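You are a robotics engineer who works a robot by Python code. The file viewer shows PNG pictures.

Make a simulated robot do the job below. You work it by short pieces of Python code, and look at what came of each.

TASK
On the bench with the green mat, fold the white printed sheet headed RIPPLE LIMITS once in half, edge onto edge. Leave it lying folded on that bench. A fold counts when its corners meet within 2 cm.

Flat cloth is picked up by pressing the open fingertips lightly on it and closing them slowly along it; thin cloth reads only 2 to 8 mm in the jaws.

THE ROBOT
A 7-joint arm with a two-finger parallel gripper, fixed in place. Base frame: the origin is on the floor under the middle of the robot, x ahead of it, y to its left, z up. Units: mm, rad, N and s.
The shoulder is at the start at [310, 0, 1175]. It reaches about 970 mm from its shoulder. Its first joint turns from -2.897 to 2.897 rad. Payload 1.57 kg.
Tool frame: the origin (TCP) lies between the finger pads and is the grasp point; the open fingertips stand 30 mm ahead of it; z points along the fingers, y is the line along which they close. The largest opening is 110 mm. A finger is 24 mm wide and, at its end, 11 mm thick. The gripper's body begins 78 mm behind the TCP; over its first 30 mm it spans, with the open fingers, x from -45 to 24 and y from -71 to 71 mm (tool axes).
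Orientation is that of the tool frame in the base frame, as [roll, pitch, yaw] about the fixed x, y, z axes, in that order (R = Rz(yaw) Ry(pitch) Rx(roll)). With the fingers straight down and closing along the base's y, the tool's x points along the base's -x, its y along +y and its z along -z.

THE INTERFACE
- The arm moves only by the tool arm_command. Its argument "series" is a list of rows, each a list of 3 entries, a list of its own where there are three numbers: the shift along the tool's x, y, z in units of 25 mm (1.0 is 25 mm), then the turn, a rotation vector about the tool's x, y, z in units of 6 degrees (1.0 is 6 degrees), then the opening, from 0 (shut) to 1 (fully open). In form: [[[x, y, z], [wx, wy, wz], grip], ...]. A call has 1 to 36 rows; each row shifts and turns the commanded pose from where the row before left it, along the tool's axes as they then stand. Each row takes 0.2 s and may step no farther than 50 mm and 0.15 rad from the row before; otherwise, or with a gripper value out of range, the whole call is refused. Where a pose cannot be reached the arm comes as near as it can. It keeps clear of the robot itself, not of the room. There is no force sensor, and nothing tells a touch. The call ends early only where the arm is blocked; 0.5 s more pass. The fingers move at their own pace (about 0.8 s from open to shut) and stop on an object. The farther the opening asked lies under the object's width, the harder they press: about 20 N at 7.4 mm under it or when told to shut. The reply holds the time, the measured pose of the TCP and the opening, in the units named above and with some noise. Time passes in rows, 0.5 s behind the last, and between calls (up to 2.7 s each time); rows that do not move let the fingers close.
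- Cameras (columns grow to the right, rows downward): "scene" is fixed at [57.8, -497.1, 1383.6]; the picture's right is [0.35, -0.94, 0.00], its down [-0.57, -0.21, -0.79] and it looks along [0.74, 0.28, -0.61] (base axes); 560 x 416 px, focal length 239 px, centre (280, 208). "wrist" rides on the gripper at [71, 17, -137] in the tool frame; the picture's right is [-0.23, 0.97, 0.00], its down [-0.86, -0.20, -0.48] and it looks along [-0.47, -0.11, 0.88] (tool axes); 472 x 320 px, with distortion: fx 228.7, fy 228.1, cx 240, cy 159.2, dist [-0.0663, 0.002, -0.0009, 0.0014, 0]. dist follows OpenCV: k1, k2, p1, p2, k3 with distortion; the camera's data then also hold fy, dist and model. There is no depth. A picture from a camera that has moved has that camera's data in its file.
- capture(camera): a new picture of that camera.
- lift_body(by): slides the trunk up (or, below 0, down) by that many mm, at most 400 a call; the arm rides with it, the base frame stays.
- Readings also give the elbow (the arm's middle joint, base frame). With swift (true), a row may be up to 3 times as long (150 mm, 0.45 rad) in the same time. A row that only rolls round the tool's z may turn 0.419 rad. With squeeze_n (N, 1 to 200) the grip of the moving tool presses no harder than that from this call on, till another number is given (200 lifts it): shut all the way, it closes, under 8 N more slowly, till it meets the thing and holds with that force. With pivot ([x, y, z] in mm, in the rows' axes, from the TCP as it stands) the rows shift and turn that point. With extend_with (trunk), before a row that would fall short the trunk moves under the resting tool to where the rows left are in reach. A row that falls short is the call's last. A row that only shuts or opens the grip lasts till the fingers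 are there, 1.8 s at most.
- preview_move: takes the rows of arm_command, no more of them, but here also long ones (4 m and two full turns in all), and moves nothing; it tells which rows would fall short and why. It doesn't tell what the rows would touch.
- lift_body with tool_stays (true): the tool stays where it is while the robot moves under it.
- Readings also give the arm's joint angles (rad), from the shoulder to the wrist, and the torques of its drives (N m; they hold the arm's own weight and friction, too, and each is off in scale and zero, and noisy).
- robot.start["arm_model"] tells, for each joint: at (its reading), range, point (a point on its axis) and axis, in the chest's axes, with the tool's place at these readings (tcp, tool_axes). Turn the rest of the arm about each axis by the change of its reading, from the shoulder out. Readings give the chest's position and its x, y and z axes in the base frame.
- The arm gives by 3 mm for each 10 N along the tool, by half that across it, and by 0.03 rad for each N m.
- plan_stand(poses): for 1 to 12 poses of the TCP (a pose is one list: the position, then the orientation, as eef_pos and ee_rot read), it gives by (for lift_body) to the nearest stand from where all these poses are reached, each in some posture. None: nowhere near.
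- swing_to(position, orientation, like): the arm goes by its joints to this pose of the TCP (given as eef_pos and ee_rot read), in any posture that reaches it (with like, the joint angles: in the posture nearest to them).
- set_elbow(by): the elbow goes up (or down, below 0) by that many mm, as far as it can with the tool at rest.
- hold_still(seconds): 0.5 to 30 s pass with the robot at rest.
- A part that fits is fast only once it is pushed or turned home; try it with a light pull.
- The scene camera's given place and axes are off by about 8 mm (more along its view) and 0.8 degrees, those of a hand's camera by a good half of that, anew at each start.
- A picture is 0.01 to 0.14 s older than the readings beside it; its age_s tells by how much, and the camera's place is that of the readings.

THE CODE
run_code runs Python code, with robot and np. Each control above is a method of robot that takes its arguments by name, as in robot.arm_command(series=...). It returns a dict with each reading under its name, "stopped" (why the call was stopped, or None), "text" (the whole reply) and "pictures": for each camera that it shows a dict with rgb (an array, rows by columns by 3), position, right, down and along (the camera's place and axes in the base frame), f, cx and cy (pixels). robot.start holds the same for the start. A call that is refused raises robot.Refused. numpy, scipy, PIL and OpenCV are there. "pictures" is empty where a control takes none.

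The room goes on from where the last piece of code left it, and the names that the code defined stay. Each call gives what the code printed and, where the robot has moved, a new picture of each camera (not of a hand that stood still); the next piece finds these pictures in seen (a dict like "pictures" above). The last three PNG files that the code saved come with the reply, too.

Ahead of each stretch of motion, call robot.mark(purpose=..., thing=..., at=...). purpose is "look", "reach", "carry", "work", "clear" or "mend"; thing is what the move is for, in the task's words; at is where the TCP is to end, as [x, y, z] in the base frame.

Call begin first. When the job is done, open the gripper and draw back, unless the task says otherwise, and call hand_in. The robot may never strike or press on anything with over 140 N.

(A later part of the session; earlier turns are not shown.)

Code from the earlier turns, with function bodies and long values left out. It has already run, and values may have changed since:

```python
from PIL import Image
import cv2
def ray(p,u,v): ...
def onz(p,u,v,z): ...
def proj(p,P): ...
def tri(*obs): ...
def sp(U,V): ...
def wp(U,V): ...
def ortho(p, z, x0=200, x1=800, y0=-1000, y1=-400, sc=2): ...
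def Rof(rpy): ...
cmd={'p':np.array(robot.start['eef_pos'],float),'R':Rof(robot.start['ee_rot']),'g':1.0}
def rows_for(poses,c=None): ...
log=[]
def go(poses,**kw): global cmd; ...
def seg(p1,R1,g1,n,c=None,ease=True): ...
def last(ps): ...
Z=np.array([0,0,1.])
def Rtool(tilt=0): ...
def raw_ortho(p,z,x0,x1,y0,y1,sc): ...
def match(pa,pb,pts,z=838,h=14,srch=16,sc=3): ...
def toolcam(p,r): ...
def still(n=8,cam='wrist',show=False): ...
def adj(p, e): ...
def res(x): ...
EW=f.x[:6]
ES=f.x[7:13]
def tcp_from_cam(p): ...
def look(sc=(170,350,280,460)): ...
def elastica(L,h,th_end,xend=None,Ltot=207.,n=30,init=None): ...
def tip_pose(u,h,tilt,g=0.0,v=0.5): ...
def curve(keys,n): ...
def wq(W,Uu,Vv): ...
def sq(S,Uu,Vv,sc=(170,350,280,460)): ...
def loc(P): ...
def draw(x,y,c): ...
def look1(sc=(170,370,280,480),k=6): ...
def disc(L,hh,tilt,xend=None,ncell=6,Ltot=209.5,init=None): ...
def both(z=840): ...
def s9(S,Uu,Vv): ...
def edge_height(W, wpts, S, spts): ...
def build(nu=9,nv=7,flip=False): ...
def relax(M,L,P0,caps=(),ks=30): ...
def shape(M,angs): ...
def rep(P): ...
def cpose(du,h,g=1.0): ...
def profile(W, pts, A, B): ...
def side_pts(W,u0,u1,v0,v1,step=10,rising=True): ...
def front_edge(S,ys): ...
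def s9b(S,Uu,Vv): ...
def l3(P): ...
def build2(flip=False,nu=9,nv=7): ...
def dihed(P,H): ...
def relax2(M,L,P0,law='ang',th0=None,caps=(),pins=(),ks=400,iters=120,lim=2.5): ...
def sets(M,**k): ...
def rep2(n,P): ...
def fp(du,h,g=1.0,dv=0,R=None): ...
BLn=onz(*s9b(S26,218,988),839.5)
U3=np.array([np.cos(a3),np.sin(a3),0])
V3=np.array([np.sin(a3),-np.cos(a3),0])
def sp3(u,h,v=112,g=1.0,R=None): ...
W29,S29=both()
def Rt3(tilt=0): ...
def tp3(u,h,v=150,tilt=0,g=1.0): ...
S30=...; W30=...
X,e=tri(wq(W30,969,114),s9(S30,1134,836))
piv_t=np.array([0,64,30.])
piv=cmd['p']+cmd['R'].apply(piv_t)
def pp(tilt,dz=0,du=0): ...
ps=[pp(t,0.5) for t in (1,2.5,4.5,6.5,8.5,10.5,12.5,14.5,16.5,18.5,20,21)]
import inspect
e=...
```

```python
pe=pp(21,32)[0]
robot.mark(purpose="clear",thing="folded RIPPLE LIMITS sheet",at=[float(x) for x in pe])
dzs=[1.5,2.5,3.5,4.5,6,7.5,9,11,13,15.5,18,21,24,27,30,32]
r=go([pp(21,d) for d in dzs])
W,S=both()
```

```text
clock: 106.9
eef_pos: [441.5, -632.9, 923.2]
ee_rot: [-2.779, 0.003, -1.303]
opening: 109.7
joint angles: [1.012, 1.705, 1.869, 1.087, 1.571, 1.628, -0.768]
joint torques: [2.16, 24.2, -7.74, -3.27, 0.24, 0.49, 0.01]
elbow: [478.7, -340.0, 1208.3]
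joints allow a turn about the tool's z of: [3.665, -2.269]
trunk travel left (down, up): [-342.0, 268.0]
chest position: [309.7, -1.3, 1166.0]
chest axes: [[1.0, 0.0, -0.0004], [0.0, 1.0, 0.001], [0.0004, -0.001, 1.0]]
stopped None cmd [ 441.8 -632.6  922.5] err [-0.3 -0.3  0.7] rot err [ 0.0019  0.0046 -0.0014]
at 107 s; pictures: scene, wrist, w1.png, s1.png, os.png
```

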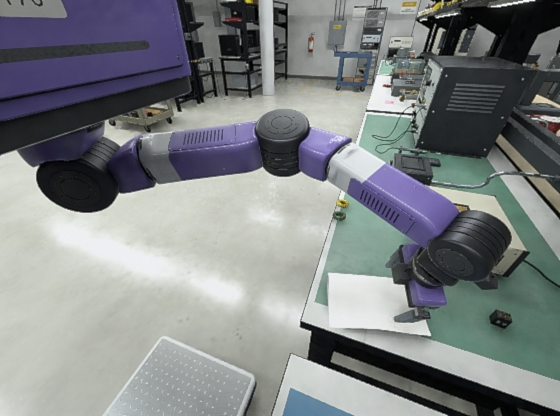

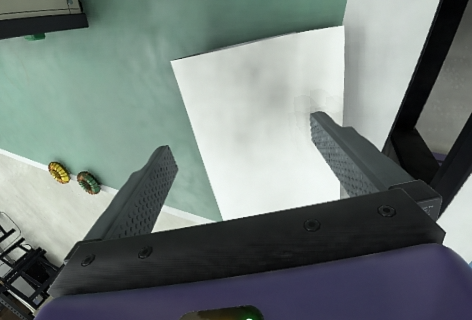

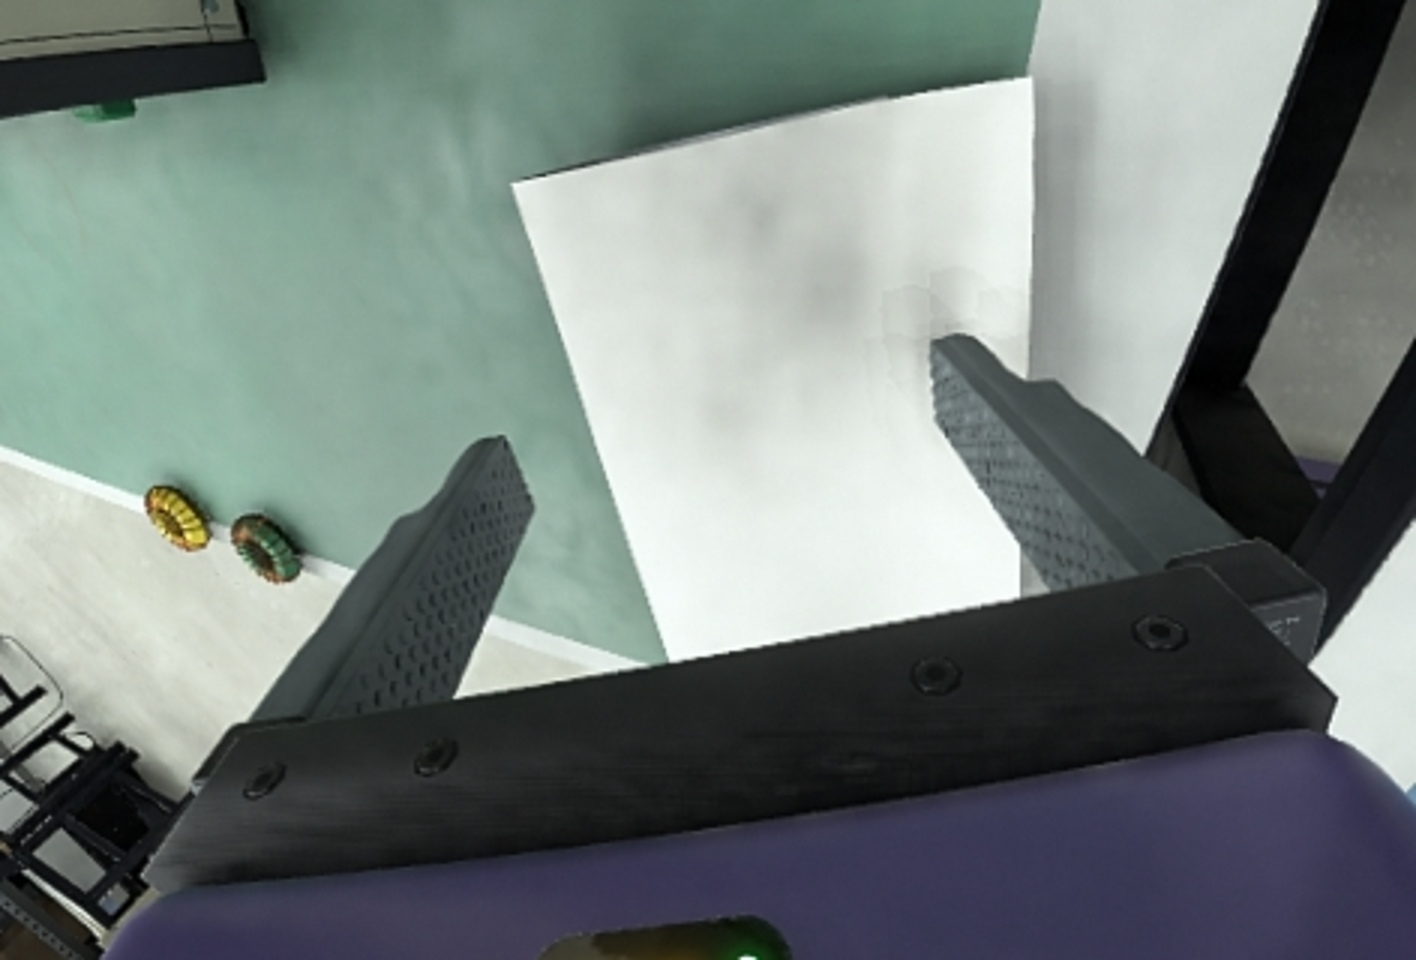

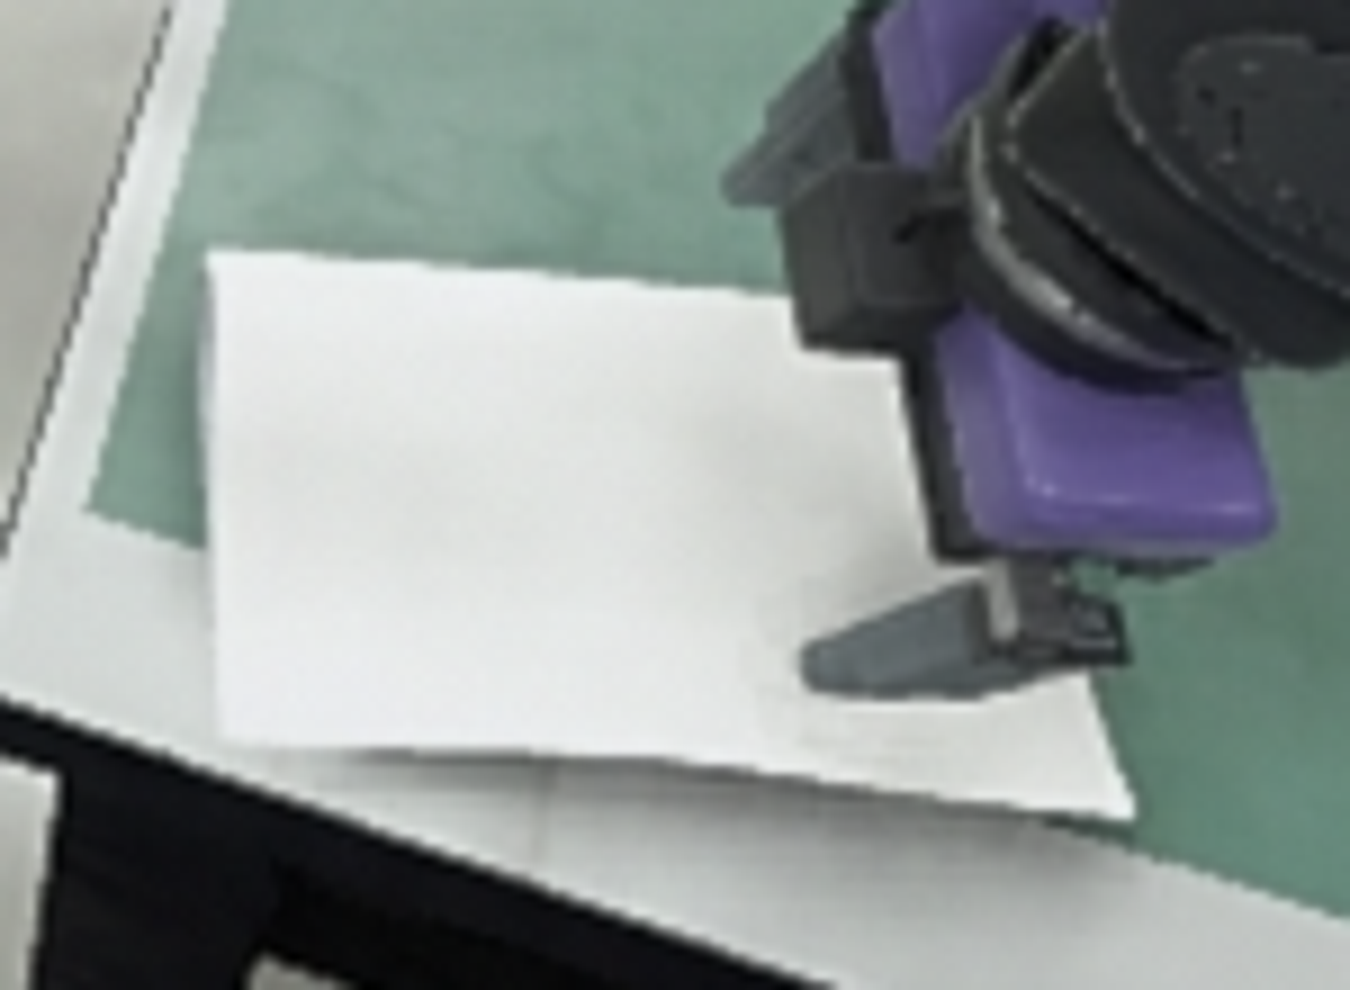

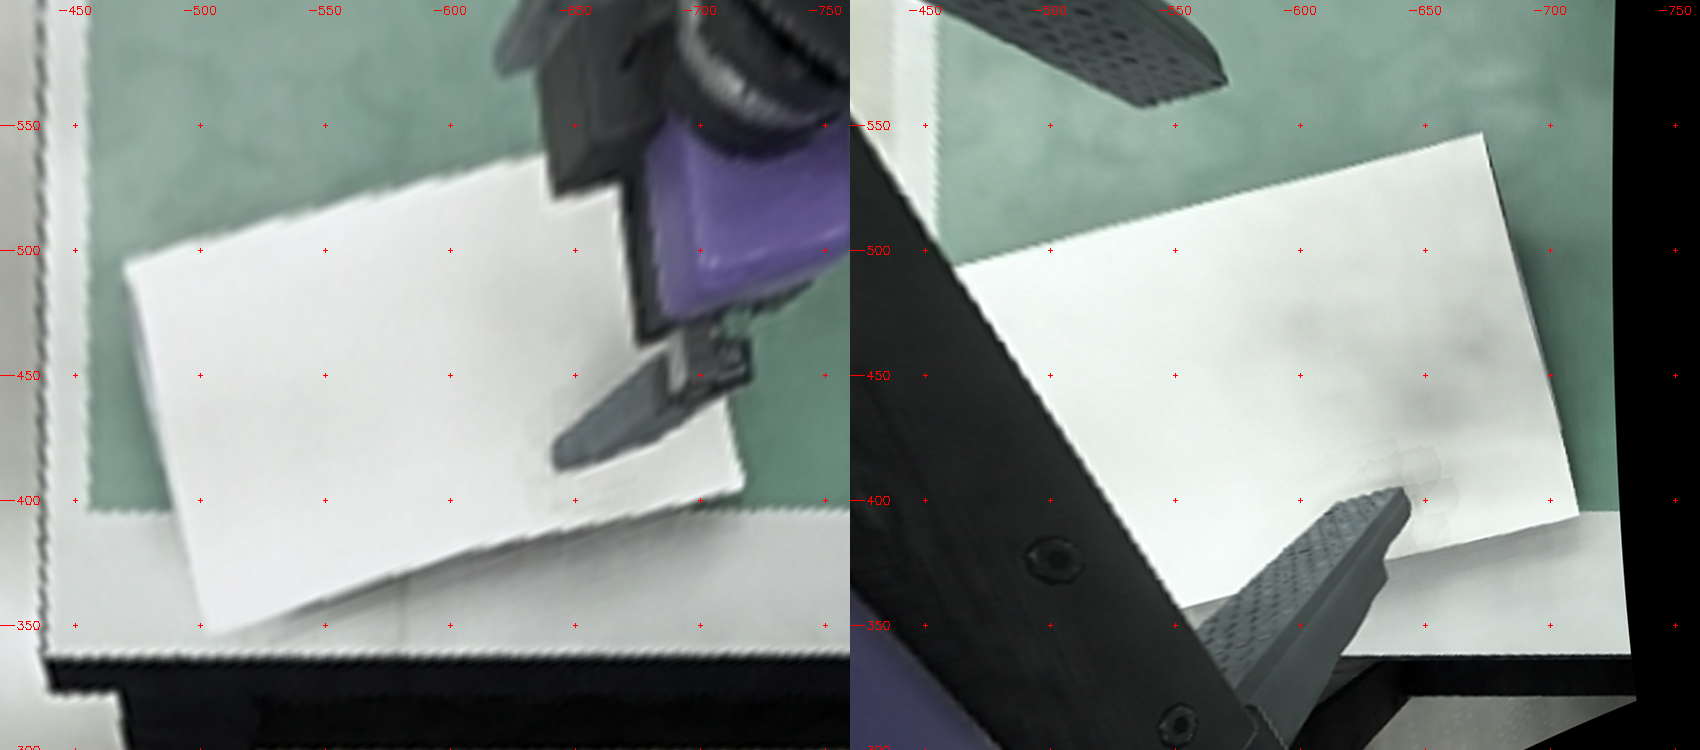

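```python
t=tri(wq(W,1031,76),s9(S,1136,818));print(t)
P=t[0] if isinstance(t,tuple) else t
print(l3(np.array(P)))
for z in (840.5,845,850): print(l3(onz(*s9(S,226,744),z)))
# earlier pinned positions
print('pinned left',l3(onz(*s9(S,218,716),841)))
print('pinned right scene',l3(onz(*s9(S,1096,798),842)))
print('fold right',l3(onz(*wq(W,512,184),860)),l3(onz(*wq(W,512,184),850)))
```

```text
(array([ 395.09907893, -711.83463145,  855.3637389 ]), [0.4, 0.4])
[-14.  214.3  15.4]
[-7.   1.4  0.5]
[-9.3  0.7  5. ]
[-11.8  -0.1  10. ]
pinned left [-0.3 -0.2  1. ]
pinned right scene [ -2.7 213.7   2. ]
fold right [127.4 217.3  20. ] [134.9 216.9  10. ]
at 107 s; pictures: none, as the robot has not moved
```

```python
import os
def avg(cam,n=8):
    ps=[robot.capture(camera=cam)['pictures'][cam] for _ in range(n)]
    p=dict(ps[-1]);p['rgb']=np.mean([q['rgb'].astype(float) for q in ps],0).round().astype(np.uint8)
    return adj(p,EW if cam=='wrist' else ES)
W=avg('wrist');S=avg('scene')
Image.fromarray(S['rgb'][300:345,400:440]).resize((40*24,45*24),Image.BICUBIC).save('a.png')
Image.fromarray(W['rgb'][10:90,160:360]).resize((200*8,80*8),Image.BICUBIC).save('b.png')
g=S['rgb'][265:340,320:345].astype(float);g=np.clip((g-120)*2,0,255).astype(np.uint8)
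Image.fromarray(g).resize((25*16,75*16),Image.BICUBIC).save('d.png')
print(l3(W['position']),l3(S['position']))
# right side edge in the scene picture
gg=S['rgb'][...,0].astype(float)
for v in range(316,337):
    row=gg[v,420:438];d=-np.diff(row);k=np.argmax(d);w=np.clip(d[max(k-1,0):k+2],0,None);u=420+(np.arange(max(k-1,0),max(k-1,0)+len(w))@w)/w.sum()+.5
    o,r_=ray(S,u,v);out=[]
    for Vv in (214.3,216):
        P=o+r_*((BLn+V3*Vv-o)@V3)/(r_@V3);out.append(l3(P))
    print(v,round(u,2),out)
```

```text
[-10.  222.9 201.7] [-284.2  -84.5  547.1]
316 428.5 [array([ 18.5, 214.3,  36.3]), array([ 20.2, 216. ,  33.4])]
317 422.03 [array([ 30.7, 214.3,   9.3]), array([ 32.5, 216. ,   6.2])]
318 428.3 [array([ 16. , 214.3,  32.4]), array([ 17.7, 216. ,  29.5])]
319 425.5 [array([ 20.3, 214.3,  20. ]), array([ 22., 216.,  17.])]
320 425.54 [array([ 18.7, 214.3,  18.6]), array([ 20.4, 216. ,  15.6])]
321 425.71 [array([ 16.9, 214.3,  17.7]), array([ 18.6, 216. ,  14.7])]
322 426.05 [array([ 14.7, 214.3,  17.5]), array([ 16.4, 216. ,  14.4])]
323 426.34 [array([ 12.7, 214.3,  17. ]), array([ 14.4, 216. ,  14. ])]
324 426.72 [array([ 10.5, 214.3,  16.9]), array([ 12.1, 216. ,  13.9])]
325 427.13 [array([  8.2, 214.3,  17. ]), array([  9.9, 216. ,  13.9])]
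326 427.38 [array([  6.3, 214.3,  16.3]), array([  7.9, 216. ,  13.3])]
327 427.72 [array([  4.2, 214.3,  16.1]), array([  5.8, 216. ,  13.1])]
328 428.12 [array([  2. , 214.3,  16.1]), array([  3.6, 216. ,  13.1])]
329 428.42 [array([ -0. , 214.3,  15.7]), array([  1.6, 216. ,  12.7])]
330 428.78 [array([ -2.1, 214.3,  15.6]), array([ -0.5, 216. ,  12.6])]
331 429.44 [array([ -4.8, 214.3,  16.6]), array([ -3.2, 216. ,  13.6])]
332 429.69 [array([ -6.6, 214.3,  16. ]), array([ -5.1, 216. ,  13. ])]
333 430.32 [array([ -9.2, 214.3,  16.9]), array([ -7.6, 216. ,  13.9])]
334 430.54 [array([-11. , 214.3,  16.2]), array([ -9.4, 216. ,  13.2])]
335 430.57 [array([-12.4, 214.3,  14.8]), array([-10.9, 216. ,  11.8])]
336 420.86 [array([  4.4, 214.3, -26.6]), array([  6.1, 216. , -29.9])]
at 107 s; pictures: a.png, b.png, d.png
```

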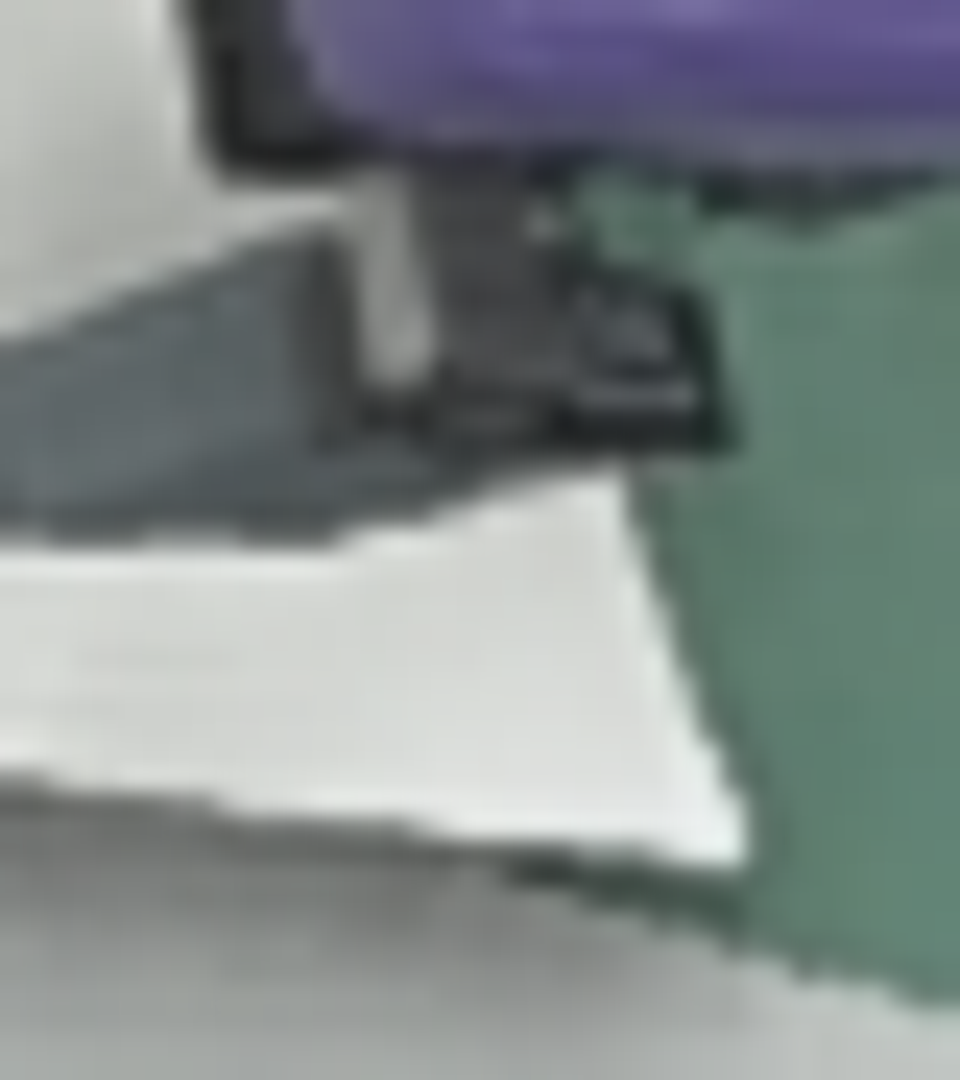

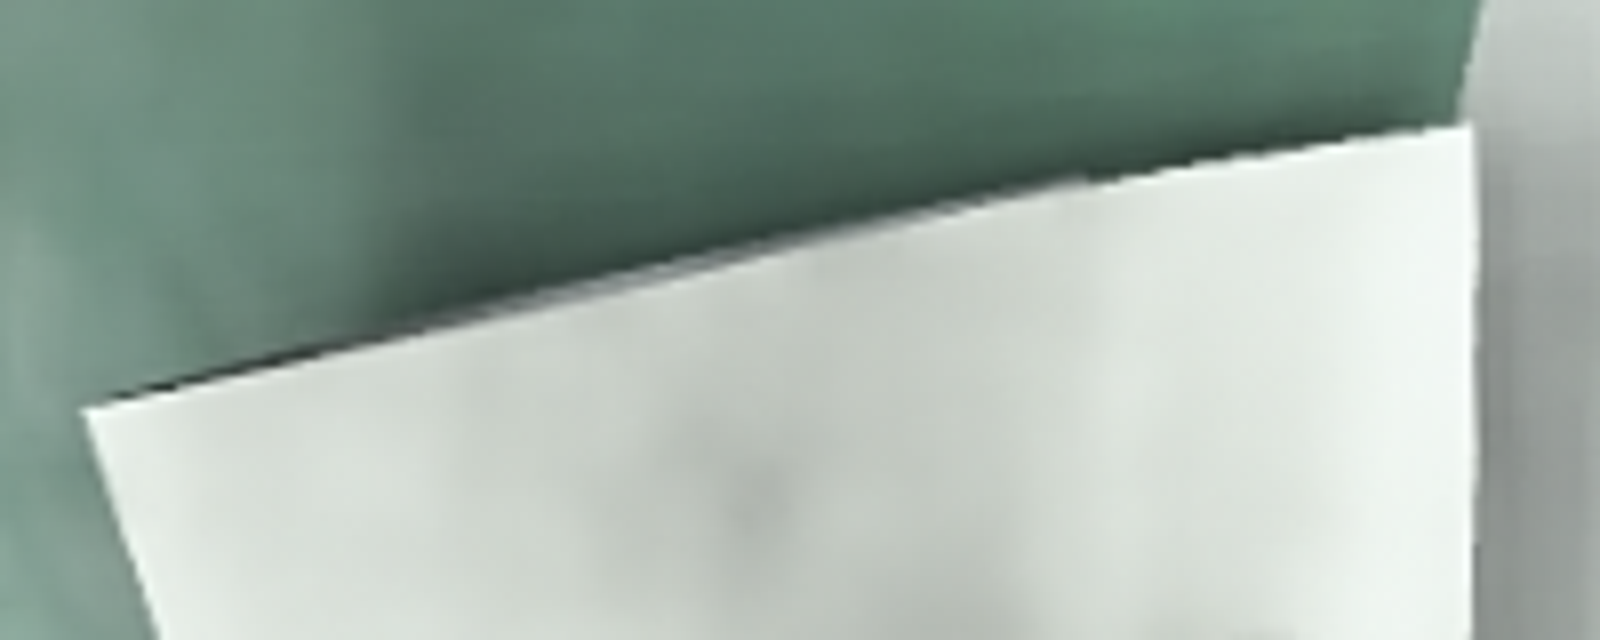

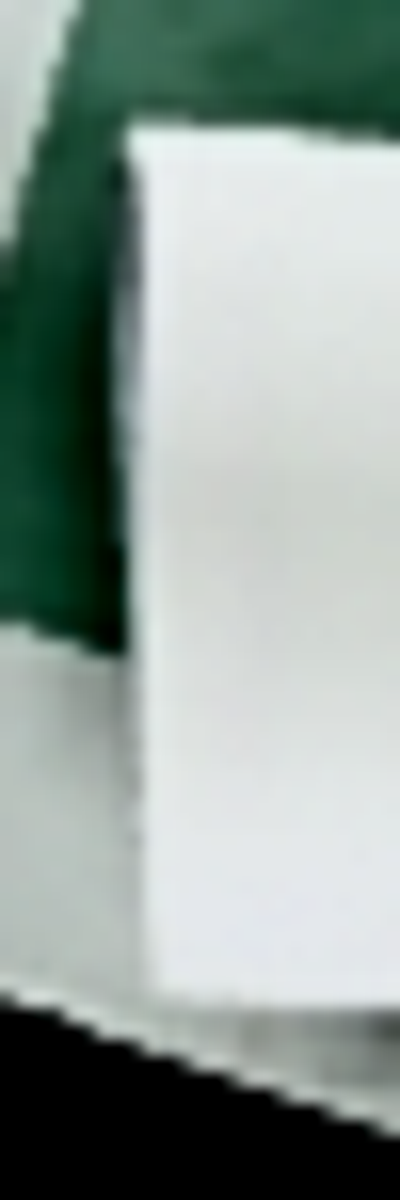

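```python
def corner_w(W,u0,v0):
    # top-right corner in the wrist picture from two edge fits (3x pixel guess)
    g=W['rgb'][...,0].astype(float);u0=int(u0/3);v0=int(v0/3)
    A=[];B=[]
    for u in range(u0-30,u0-3,2):
        col=g[v0-8:v0+14,u];d=np.diff(col);k=np.argmax(d);lo=max(k-2,0);w=np.clip(d[lo:k+3],0,None);A.append((u,v0-8+(np.arange(lo,lo+len(w))@w)/w.sum()+.5))
    for v in range(v0+4,v0+30,2):
        row=g[v,u0-10:u0+10];d=-np.diff(row);k=np.argmax(d);lo=max(k-1,0);w=np.clip(d[lo:k+2],0,None);B.append((u0-10+(np.arange(lo,lo+len(w))@w)/w.sum()+.5,v))
    A=np.array(A);B=np.array(B);a=np.polyfit(A[:,0],A[:,1],1);b=np.polyfit(B[:,1],B[:,0],1)
    v=(a[0]*b[1]+a[1])/(1-a[0]*b[0]);return np.polyval(b,v),v
def right_h(S,rows,Vv=214.5,u0=420,u1=438):
    gg=S['rgb'][...,0].astype(float);out=[]
    for v in rows:
        row=gg[v,u0:u1];d=-np.diff(row);k=np.argmax(d);lo=max(k-1,0);w=np.clip(d[lo:k+2],0,None);u=u0+(np.arange(lo,lo+len(w))@w)/w.sum()+.5
        o,r_=ray(S,u,v);out.append(l3(o+r_*((BLn+V3*Vv-o)@V3)/(r_@V3)))
    return np.array(out)
c=corner_w(W,1031,76);print(c,l3(onz(W,*c,855)),right_h(S,range(321,334)).mean(0))
W0,S0=W,S
robot.hold_still(seconds=20)
W=avg('wrist');S=avg('scene')
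c=corner_w(W,1031,76);print(c,l3(onz(W,*c,855)),right_h(S,range(321,334)).mean(0))
W,S=both()
```

```text
(np.float64(344.1444381164097), np.float64(24.748184386142157)) [-14.9 214.7  15. ] [  4.26153846 214.5         16.20769231]
(np.float64(344.2178439977099), np.float64(24.774189683304435)) [-14.7 214.6  15. ] [  4.26153846 214.5         16.17692308]
at 127 s; pictures: scene, wrist, w1.png, s1.png, os.png
```

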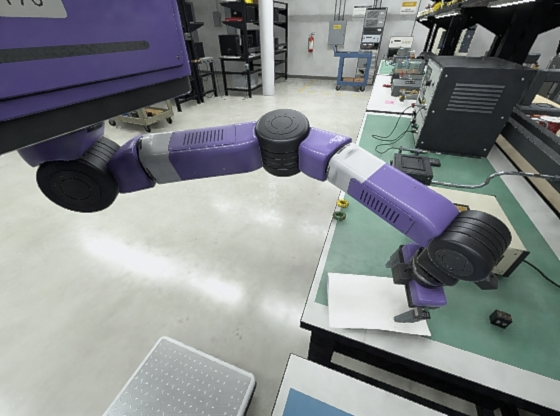

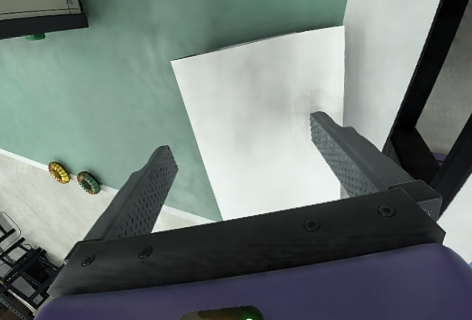

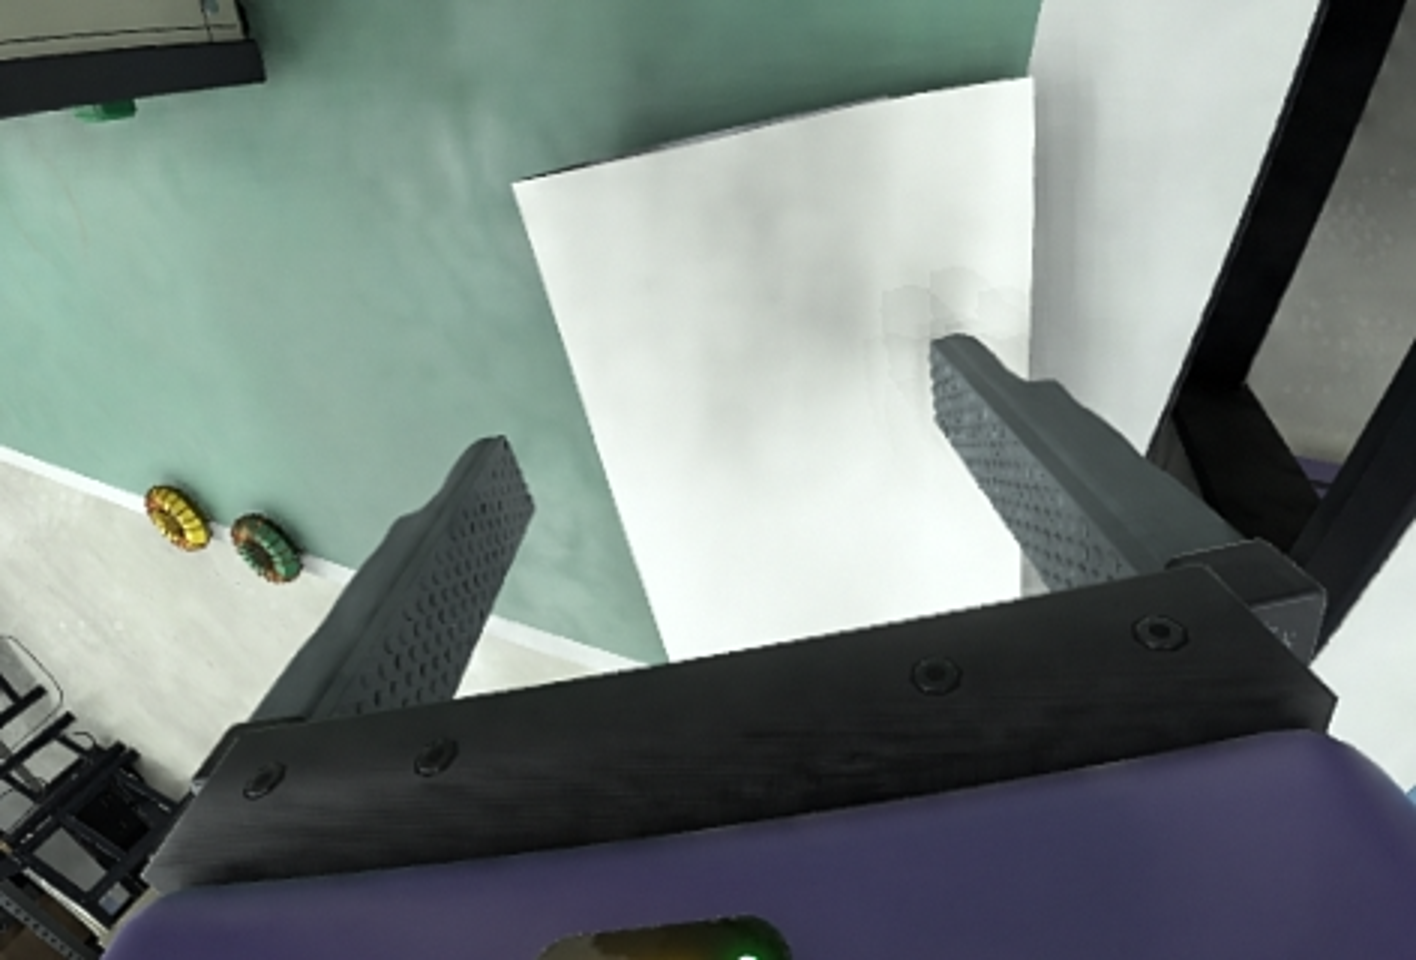

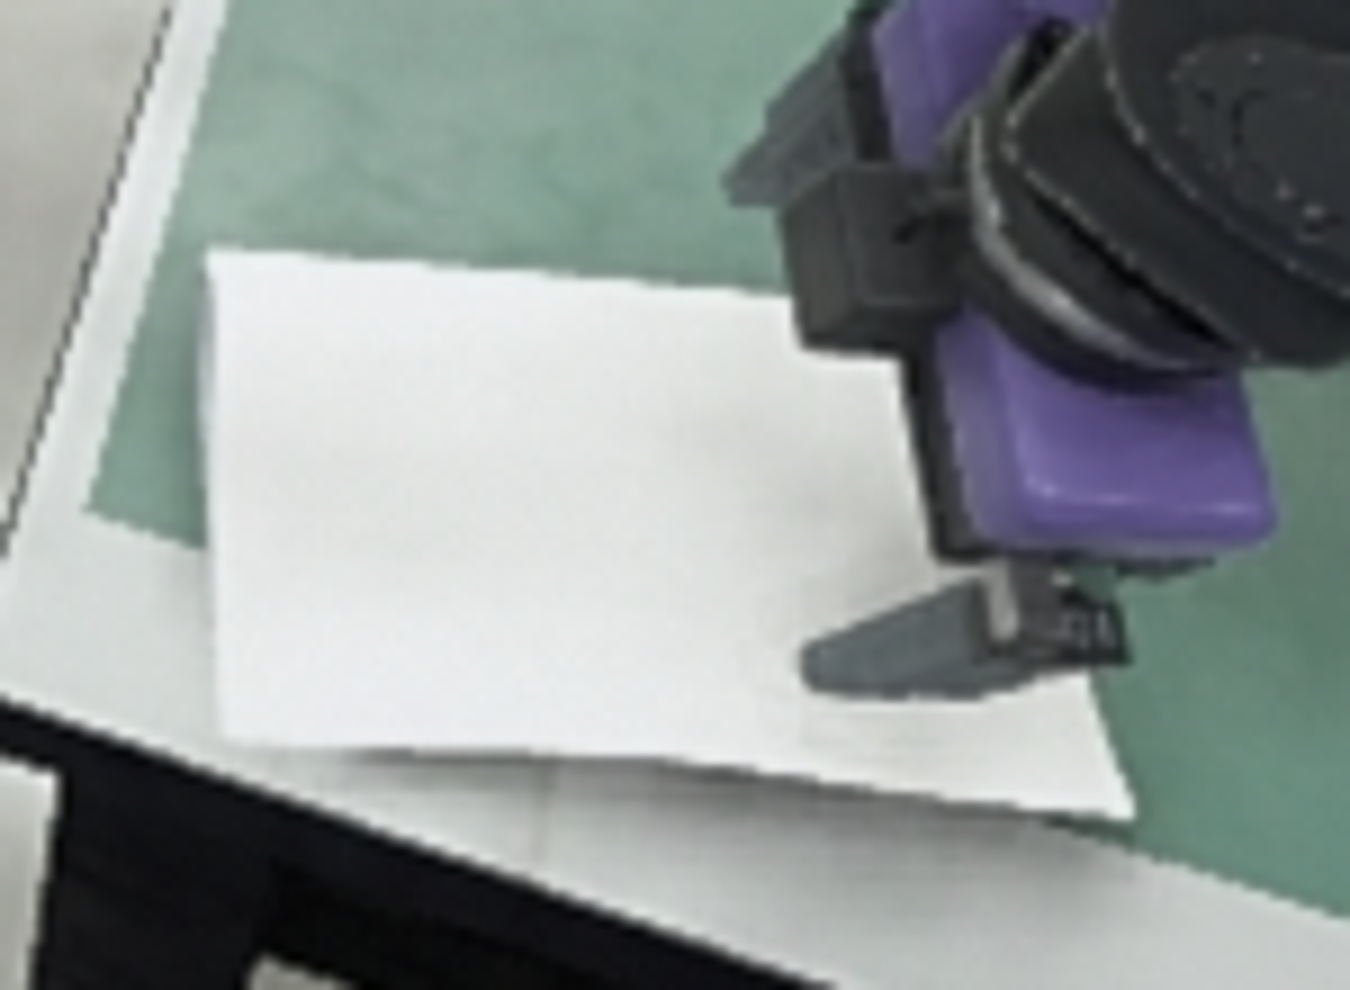

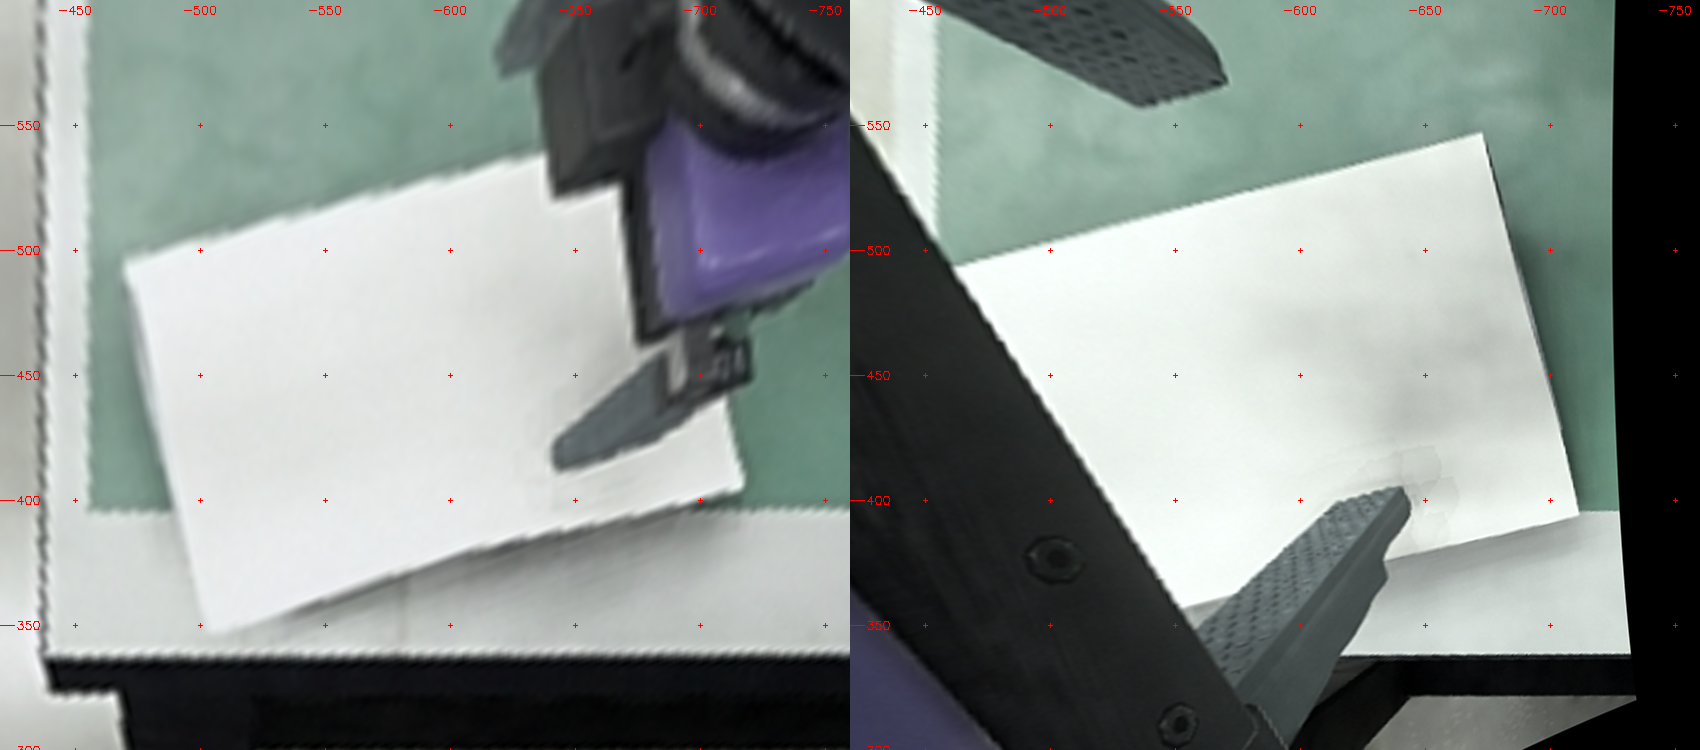

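```python
for i,r in enumerate(log):
    R=Rof(r['ee_rot']);p=np.array(r['eef_pos']);o=r['opening']
    t1=p+R.apply([0,o/2+5,30]);t2=p+R.apply([0,-o/2-5,30])
    print(i,r.get('clock'),p.round(0),np.round(r['ee_rot'],2),round(o,1),'tips',l3(t1),l3(t2))
print(sorted(os.listdir('pics')))
print(open('now.json').read()[:600])
```

```text
.4  20.3]
18 60.9 [ 547. -566.  939.] [-3.14 -0.   -2.92] 109.9 tips [173.9  54.   68.8] [168.7 173.8  69. ]
19 63.1 [ 472. -580.  891.] [-3.14 -0.   -2.92] 109.9 tips [98.  47.7 20.9] [ 92.8 167.5  20.9]
20 65.3 [ 471. -579.  913.] [-3.14 -0.   -2.92] 109.9 tips [96.6 46.9 42.8] [ 91.4 166.7  42.8]
21 83.3 [ 444. -632.  913.] [ 3.14 -0.   -1.3 ] 109.9 tips [ -5.7 151.   43.4] [114.2 150.8  43. ]
22 85.5 [ 456. -629.  872.] [ 3.14 -0.   -1.3 ] 109.9 tips [  6.5 150.3   1.8] [126.4 150.3   1.8]
23 103.4 [ 441. -633.  893.] [-2.78  0.   -1.3 ] 109.1 tips [  5.7 150.5   4.2] [117.2 150.8  46.2]
24 106.9 [ 442. -633.  923.] [-2.78  0.   -1.3 ] 109.7 tips [  6.4 150.4  33.9] [118.3 150.7  76.4]
['000_scene.json', '000_scene.png', '000_wrist.json', '000_wrist.png', '001_scene.json', '001_scene.png', '001_wrist.json', '001_wrist.png', '003_scene.json', '003_scene.png', '003_wrist.json', '003_wrist.png', '005_wrist.json', '005_wrist.png', '006_scene.json', '006_scene.png', '007_scene.json', '007_scene.png', '007_wrist.json', '007_wrist.png', '008_wrist.json', '008_wrist.png', '009_wrist.json', '009_wrist.png', '010_wrist.json', '010_wrist.png', '011_wrist.json', '011_wrist.png', '012_wrist.json', '012_wrist.png', '013_wrist.json', '013_wrist.png', '015_wrist.json', '015_wrist.png', '016_wrist.json', '016_wrist.png', '017_wrist.json', '017_wrist.png', '018_wrist.json', '018_wrist.png', '019_scene.json', '019_scene.png', '019_wrist.json', '019_wrist.png',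 '021_wrist.json', '021_wrist.png', '022_wrist.json', '022_wrist.png', '023_wrist.json', '023_wrist.png', '024_wrist.json', '024_wrist.png', '025_scene.json', '025_scene.png', '025_wrist.json', '025_wrist.png', '027_wrist.json', '027_wrist.png', '028_wrist.json', '028_wrist.png', '029_wrist.json', '029_wrist.png', '030_scene.json', '030_scene.png', '031_scene.json', '031_scene.png', '032_scene.json', '032_scene.png', '033_scene.json', '033_scene.png', '033_wrist.json', '033_wrist.png', '035_wrist.json', '035_wrist.png', '036_wrist.json', '036_wrist.png', '037_wrist.json', '037_wrist.png', '038_scene.json', '038_scene.png', '039_scene.json', '039_scene.png', '040_scene.json', '040_scene.png', '041_scene.json', '041_scene.png', '041_wrist.json', '041_wrist.png', '043_wrist.json', '043_wrist.png', '044_wrist.json', '044_wrist.png', '045_wrist.json', '045_wrist.png', '046_scene.json', '046_scene.png', '047_scene.json', '047_scene.png', '048_scene.json', '048_scene.png', '049_scene.json', '049_scene.png', '049_wrist.json', '049_wrist.png', '050_wrist.json', '050_wrist.png', '051_wrist.json', '051_wrist.png', '052_wrist.json', '052_wrist.png', '053_scene.json', '053_scene.png', '054_scene.json', '054_scene.png', '055_scene.json', '055_scene.png', '058_wrist.json', '058_wrist.png', '059_wrist.json', '059_wrist.png', '060_wrist.json', '060_wrist.png', '061_wrist.json', '061_wrist.png', '062_scene.json', '062_scene.png', '063_scene.json', '063_scene.png', '064_scene.json', '064_scene.png', '065_scene.json', '065_scene.png', '065_wrist.json', '065_wrist.png', '066_wrist.json', '066_wrist.png', '067_scene.json', '067_scene.png', '070_wrist.json', '070_wrist.png', '071_scene.json', '071_scene.png', '072_scene.json', '072_scene.png', '072_wrist.json', '072_wrist.png', '073_wrist.json',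 '073_wrist.png', '074_scene.json', '074_scene.png', '077_wrist.json', '077_wrist.png', '078_scene.json', '078_scene.png', '079_scene.json', '079_scene.png', '079_wrist.json', '079_wrist.png', '081_wrist.json', '081_wrist.png', '082_scene.json', '082_scene.png', '083_scene.json', '083_scene.png', '083_wrist.json', '083_wrist.png', '085_wrist.json', '085_wrist.png', '086_scene.json', '086_scene.png', '087_scene.json', '087_scene.png', '087_wrist.json', '087_wrist.png', '088_wrist.json', '088_wrist.png', '089_scene.json', '089_scene.png', '091_wrist.json', '091_wrist.png', '092_scene.json', '092_scene.png', '093_scene.json', '093_scene.png', '093_wrist.json', '093_wrist.png', '094_wrist.json', '094_wrist.png', '095_scene.json', '095_scene.png', '098_wrist.json', '098_wrist.png', '099_scene.json', '099_scene.png', '100_scene.json', '100_scene.png', '100_wrist.json', '100_wrist.png', '102_wrist.json', '102_wrist.png', '103_scene.json', '103_scene.png', '104_scene.json', '104_scene.png', '104_wrist.json', '104_wrist.png', '106_wrist.json', '106_wrist.png', '107_scene.json', '107_scene.png', '109_wrist.json', '109_wrist.png', '110_scene.json', '110_scene.png', '111_scene.json', '111_scene.png', '111_wrist.json', '111_wrist.png', '112_wrist.json', '112_wrist.png', '113_scene.json', '113_scene.png', '114_wrist.json', '114_wrist.png', '115_scene.json', '115_scene.png', '117_wrist.json', '117_wrist.png', '118_scene.json', '118_scene.png', '119_scene.json', '119_scene.png', '119_wrist.json', '119_wrist.png', '121_wrist.json', '121_wrist.png', '122_scene.json', '122_scene.png', '123_scene.json', '123_scene.png', '123_wrist.json', '123_wrist.png', '125_wrist.json', '125_wrist.png', '126_scene.json', '126_scene.png', '127_scene.json', '127_scene.png', '127_wrist.json', '127_wrist.png',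 '128_wrist.json', '128_wrist.png', '129_scene.json', '129_scene.png', '131_wrist.json', '131_wrist.png', '132_scene.json', '132_scene.png', '133_scene.json', '133_scene.png', '133_wrist.json', '133_wrist.png', '135_wrist.json', '135_wrist.png', '136_scene.json', '136_scene.png', '137_scene.json', '137_scene.png', '137_wrist.json', '137_wrist.png', '138_wrist.json', '138_wrist.png', '139_scene.json', '139_scene.png', '141_wrist.json', '141_wrist.png', '142_scene.json', '142_scene.png', '143_scene.json', '143_scene.png', '143_wrist.json', '143_wrist.png', '144_wrist.json', '144_wrist.png', '145_scene.json', '145_scene.png', '147_wrist.json', '147_wrist.png', '148_scene.json', '148_scene.png', '149_scene.json', '149_scene.png', '149_wrist.json', '149_wrist.png', '150_wrist.json', '150_wrist.png', '151_scene.json', '151_scene.png', '153_wrist.json', '153_wrist.png', '154_scene.json', '154_scene.png', '155_scene.json', '155_scene.png', '155_wrist.json', '155_wrist.png', '158_wrist.json', '158_wrist.png', '159_scene.json', '159_scene.png', '160_scene.json', '160_scene.png', '160_wrist.json', '160_wrist.png', '162_wrist.json', '162_wrist.png', '163_scene.json', '163_scene.png', '164_scene.json', '164_scene.png', '164_wrist.json', '164_wrist.png', '167_wrist.json', '167_wrist.png', '168_scene.json', '168_scene.png', '169_scene.json', '169_scene.png', '169_wrist.json', '169_wrist.png', '170_wrist.json', '170_wrist.png', '171_scene.json', '171_scene.png', '173_wrist.json', '173_wrist.png', '174_scene.json', '174_scene.png', '175_scene.json', '175_scene.png', '175_wrist.json', '175_wrist.png', '176_wrist.json', '176_wrist.png', '177_wrist.json', '177_wrist.png', '178_wrist.json', '178_wrist.png', '179_wrist.json', '179_wrist.png', '180_wrist.json', '180_wrist.png', '181_wrist.json',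 '181_wrist.png', '182_wrist.json', '182_wrist.png', '183_wrist.json', '183_wrist.png', '184_scene.json', '184_scene.png', '185_scene.json', '185_scene.png', '186_scene.json', '186_scene.png', '187_scene.json', '187_scene.png', '188_scene.json', '188_scene.png', '189_scene.json', '189_scene.png', '190_scene.json', '190_scene.png', '191_scene.json', '191_scene.png', '193_wrist.json', '193_wrist.png', '194_wrist.json', '194_wrist.png', '195_wrist.json', '195_wrist.png', '196_wrist.json', '196_wrist.png', '197_wrist.json', '197_wrist.png', '198_wrist.json', '198_wrist.png', '199_wrist.json', '199_wrist.png', '200_wrist.json', '200_wrist.png', '201_scene.json', '201_scene.png', '202_scene.json', '202_scene.png', '203_scene.json', '203_scene.png', '204_scene.json', '204_scene.png', '205_scene.json', '205_scene.png', '206_scene.json', '206_scene.png', '207_scene.json', '207_scene.png', '208_scene.json', '208_scene.png', '209_wrist.json', '209_wrist.png', '210_scene.json', '210_scene.png', '211_scene.json', '211_scene.png', '211_wrist.json', '211_wrist.png']
{"scene": "pics/211_scene", "wrist": "pics/211_wrist"}
at 127 s; pictures: none, as the robot has not moved
```

```python
for i,r in enumerate(log):
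    R=Rof(r['ee_rot']);p=np.array(r['eef_pos']);o=r['opening']
    t1=p+R.apply([0,o/2+5,30]);t2=p+R.apply([0,-o/2-5,30])
    print(i,r.get('clock'),p.round(0),np.round(r['ee_rot'],2),round(o,1),'tips',l3(t1),l3(t2))
import glob
both_=[f[:8] for f in sorted(glob.glob('pics/*_scene.png')) if os.path.exists(f.replace('scene','wrist'))]
print([b[5:] for b in both_],len(both_))
ims=[]
for b in both_:
    s=np.array(Image.open(b+'_scene.png').convert('RGB'))[225:375,295:465];s=cv2.resize(s,(340,300),interpolation=cv2.INTER_CUBIC)
    cv2.putText(s,b[5:],(4,20),0,0.7,(255,0,0),2);ims.append(s)
while len(ims)%5: ims.append(np.zeros_like(ims[0]))
rows_=[np.hstack(ims[i:i+5]) for i in range(0,len(ims),5)]
Image.fromarray(np.vstack(rows_[:4])).save('a.png');Image.fromarray(np.vstack(rows_[4:])).save('b.png')
```

```text
0 3.5 [ 658. -584.  927.] [ 3.14 -0.   -1.5 ] 77.9 tips [229.7 152.7  56.9] [315.9 169.8  56.7]
1 5.6 [ 658. -576.  872.] [ 3.14 -0.   -1.5 ] 77.9 tips [232.3 144.6   2.6] [318.5 161.8   2.4]
2 6.3 [ 656. -577.  871.] [ 3.14 -0.   -1.5 ] 77.9 tips [230.4 145.5   1.4] [316.6 162.6   1. ]
3 8.4 [ 643. -577.  871.] [ 3.14 -0.   -1.5 ] 44.9 tips [233.6 144.6   1.3] [287.4 155.2   1.1]
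4 11.0 [ 621. -578.  870.] [-3.14  0.   -1.5 ] 1.8 tips [ 2.339e+02  1.446e+02 -2.000e-01] [ 2.455e+02  1.469e+02 -2.000e-01]
5 13.8 [ 532. -585.  948.] [-2.61 -0.   -1.5 ] 1.8 tips [161.6 130.3  79.2] [171.6 132.3  85.1]
6 17.0 [ 463. -590.  921.] [-2.02  0.   -1.5 ] 1.8 tips [107.3 120.1  62.6] [112.4 121.1  73.2]
7 19.9 [ 391. -594.  873.] [-2.34 -0.   -1.5 ] 1.8 tips [ 30.7 103.5   8.3] [ 38.7 105.   16.8]
8 22.4 [ 404. -593.  872.] [ 3.14 -0.01 -1.5 ] 1.8 tips [ 20.1 101.3   2.1] [ 31.7 103.6   2.1]
9 24.5 [ 451. -589.  872.] [ 3.11 -0.   -1.5 ] 1.8 tips [ 65.6 109.5   2. ] [ 77.2 111.8   1.6]
10 26.4 [ 425. -591.  877.] [ 3.11 -0.   -1.5 ] 110.0 tips [-12.8  94.2   9.3] [104.8 117.9   5. ]
11 28.0 [ 429. -591.  903.] [ 3.11 -0.   -1.5 ] 110.0 tips [-9.3 94.5 35.2] [108.3 118.1  30.9]
12 30.8 [ 504. -584.  912.] [ 3.14  0.   -3.  ] 110.0 tips [133.   61.1  41.7] [117.8 180.1  41.5]
13 33.0 [ 526. -581.  872.] [-3.14 -0.   -3.  ] 110.0 tips [154.4  63.8   1.4] [139.5 182.9   1.6]
14 37.0 [ 525. -581.  885.] [-3.14  0.   -3.  ] 110.0 tips [153.3  63.7  15.2] [138.4 182.7  15.6]
15 48.8 [ 523. -582.  870.] [ 3.13 -0.   -3.  ] 109.6 tips [151.1  63.2   0.9] [ 1.362e+02  1.819e+02 -1.000e-01]
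16 51.1 [ 539. -645.  869.] [ 3.13 -0.   -3.  ] 109.5 tips [149.9 128.2  -0.6] [135.  246.8  -1.6]
17 52.6 [ 539. -646.  890.] [-3.14  0.   -2.99] 109.9 tips [149.5 129.4  20.1] [135.1 248.4  20.3]
18 60.9 [ 547. -566.  939.] [-3.14 -0.   -2.92] 109.9 tips [173.9  54.   68.8] [168.7 173.8  69. ]
19 63.1 [ 472. -580.  891.] [-3.14 -0.   -2.92] 109.9 tips [98.  47.7 20.9] [ 92.8 167.5  20.9]
20 65.3 [ 471. -579.  913.] [-3.14 -0.   -2.92] 109.9 tips [96.6 46.9 42.8] [ 91.4 166.7  42.8]
21 83.3 [ 444. -632.  913.] [ 3.14 -0.   -1.3 ] 109.9 tips [ -5.7 151.   43.4] [114.2 150.8  43. ]
22 85.5 [ 456. -629.  872.] [ 3.14 -0.   -1.3 ] 109.9 tips [  6.5 150.3   1.8] [126.4 150.3   1.8]
23 103.4 [ 441. -633.  893.] [-2.78  0.   -1.3 ] 109.1 tips [  5.7 150.5   4.2] [117.2 150.8  46.2]
24 106.9 [ 442. -633.  923.] [-2.78  0.   -1.3 ] 109.7 tips [  6.4 150.4  33.9] [118.3 150.7  76.4]
['000', '001', '003', '007', '019', '025', '033', '041', '049', '065', '072', '079', '083', '087', '093', '100', '104', '111', '119', '123', '127', '133', '137', '143', '149', '155', '160', '164', '169', '175', '211'] 31
at 127 s; pictures: a.png, b.png
```

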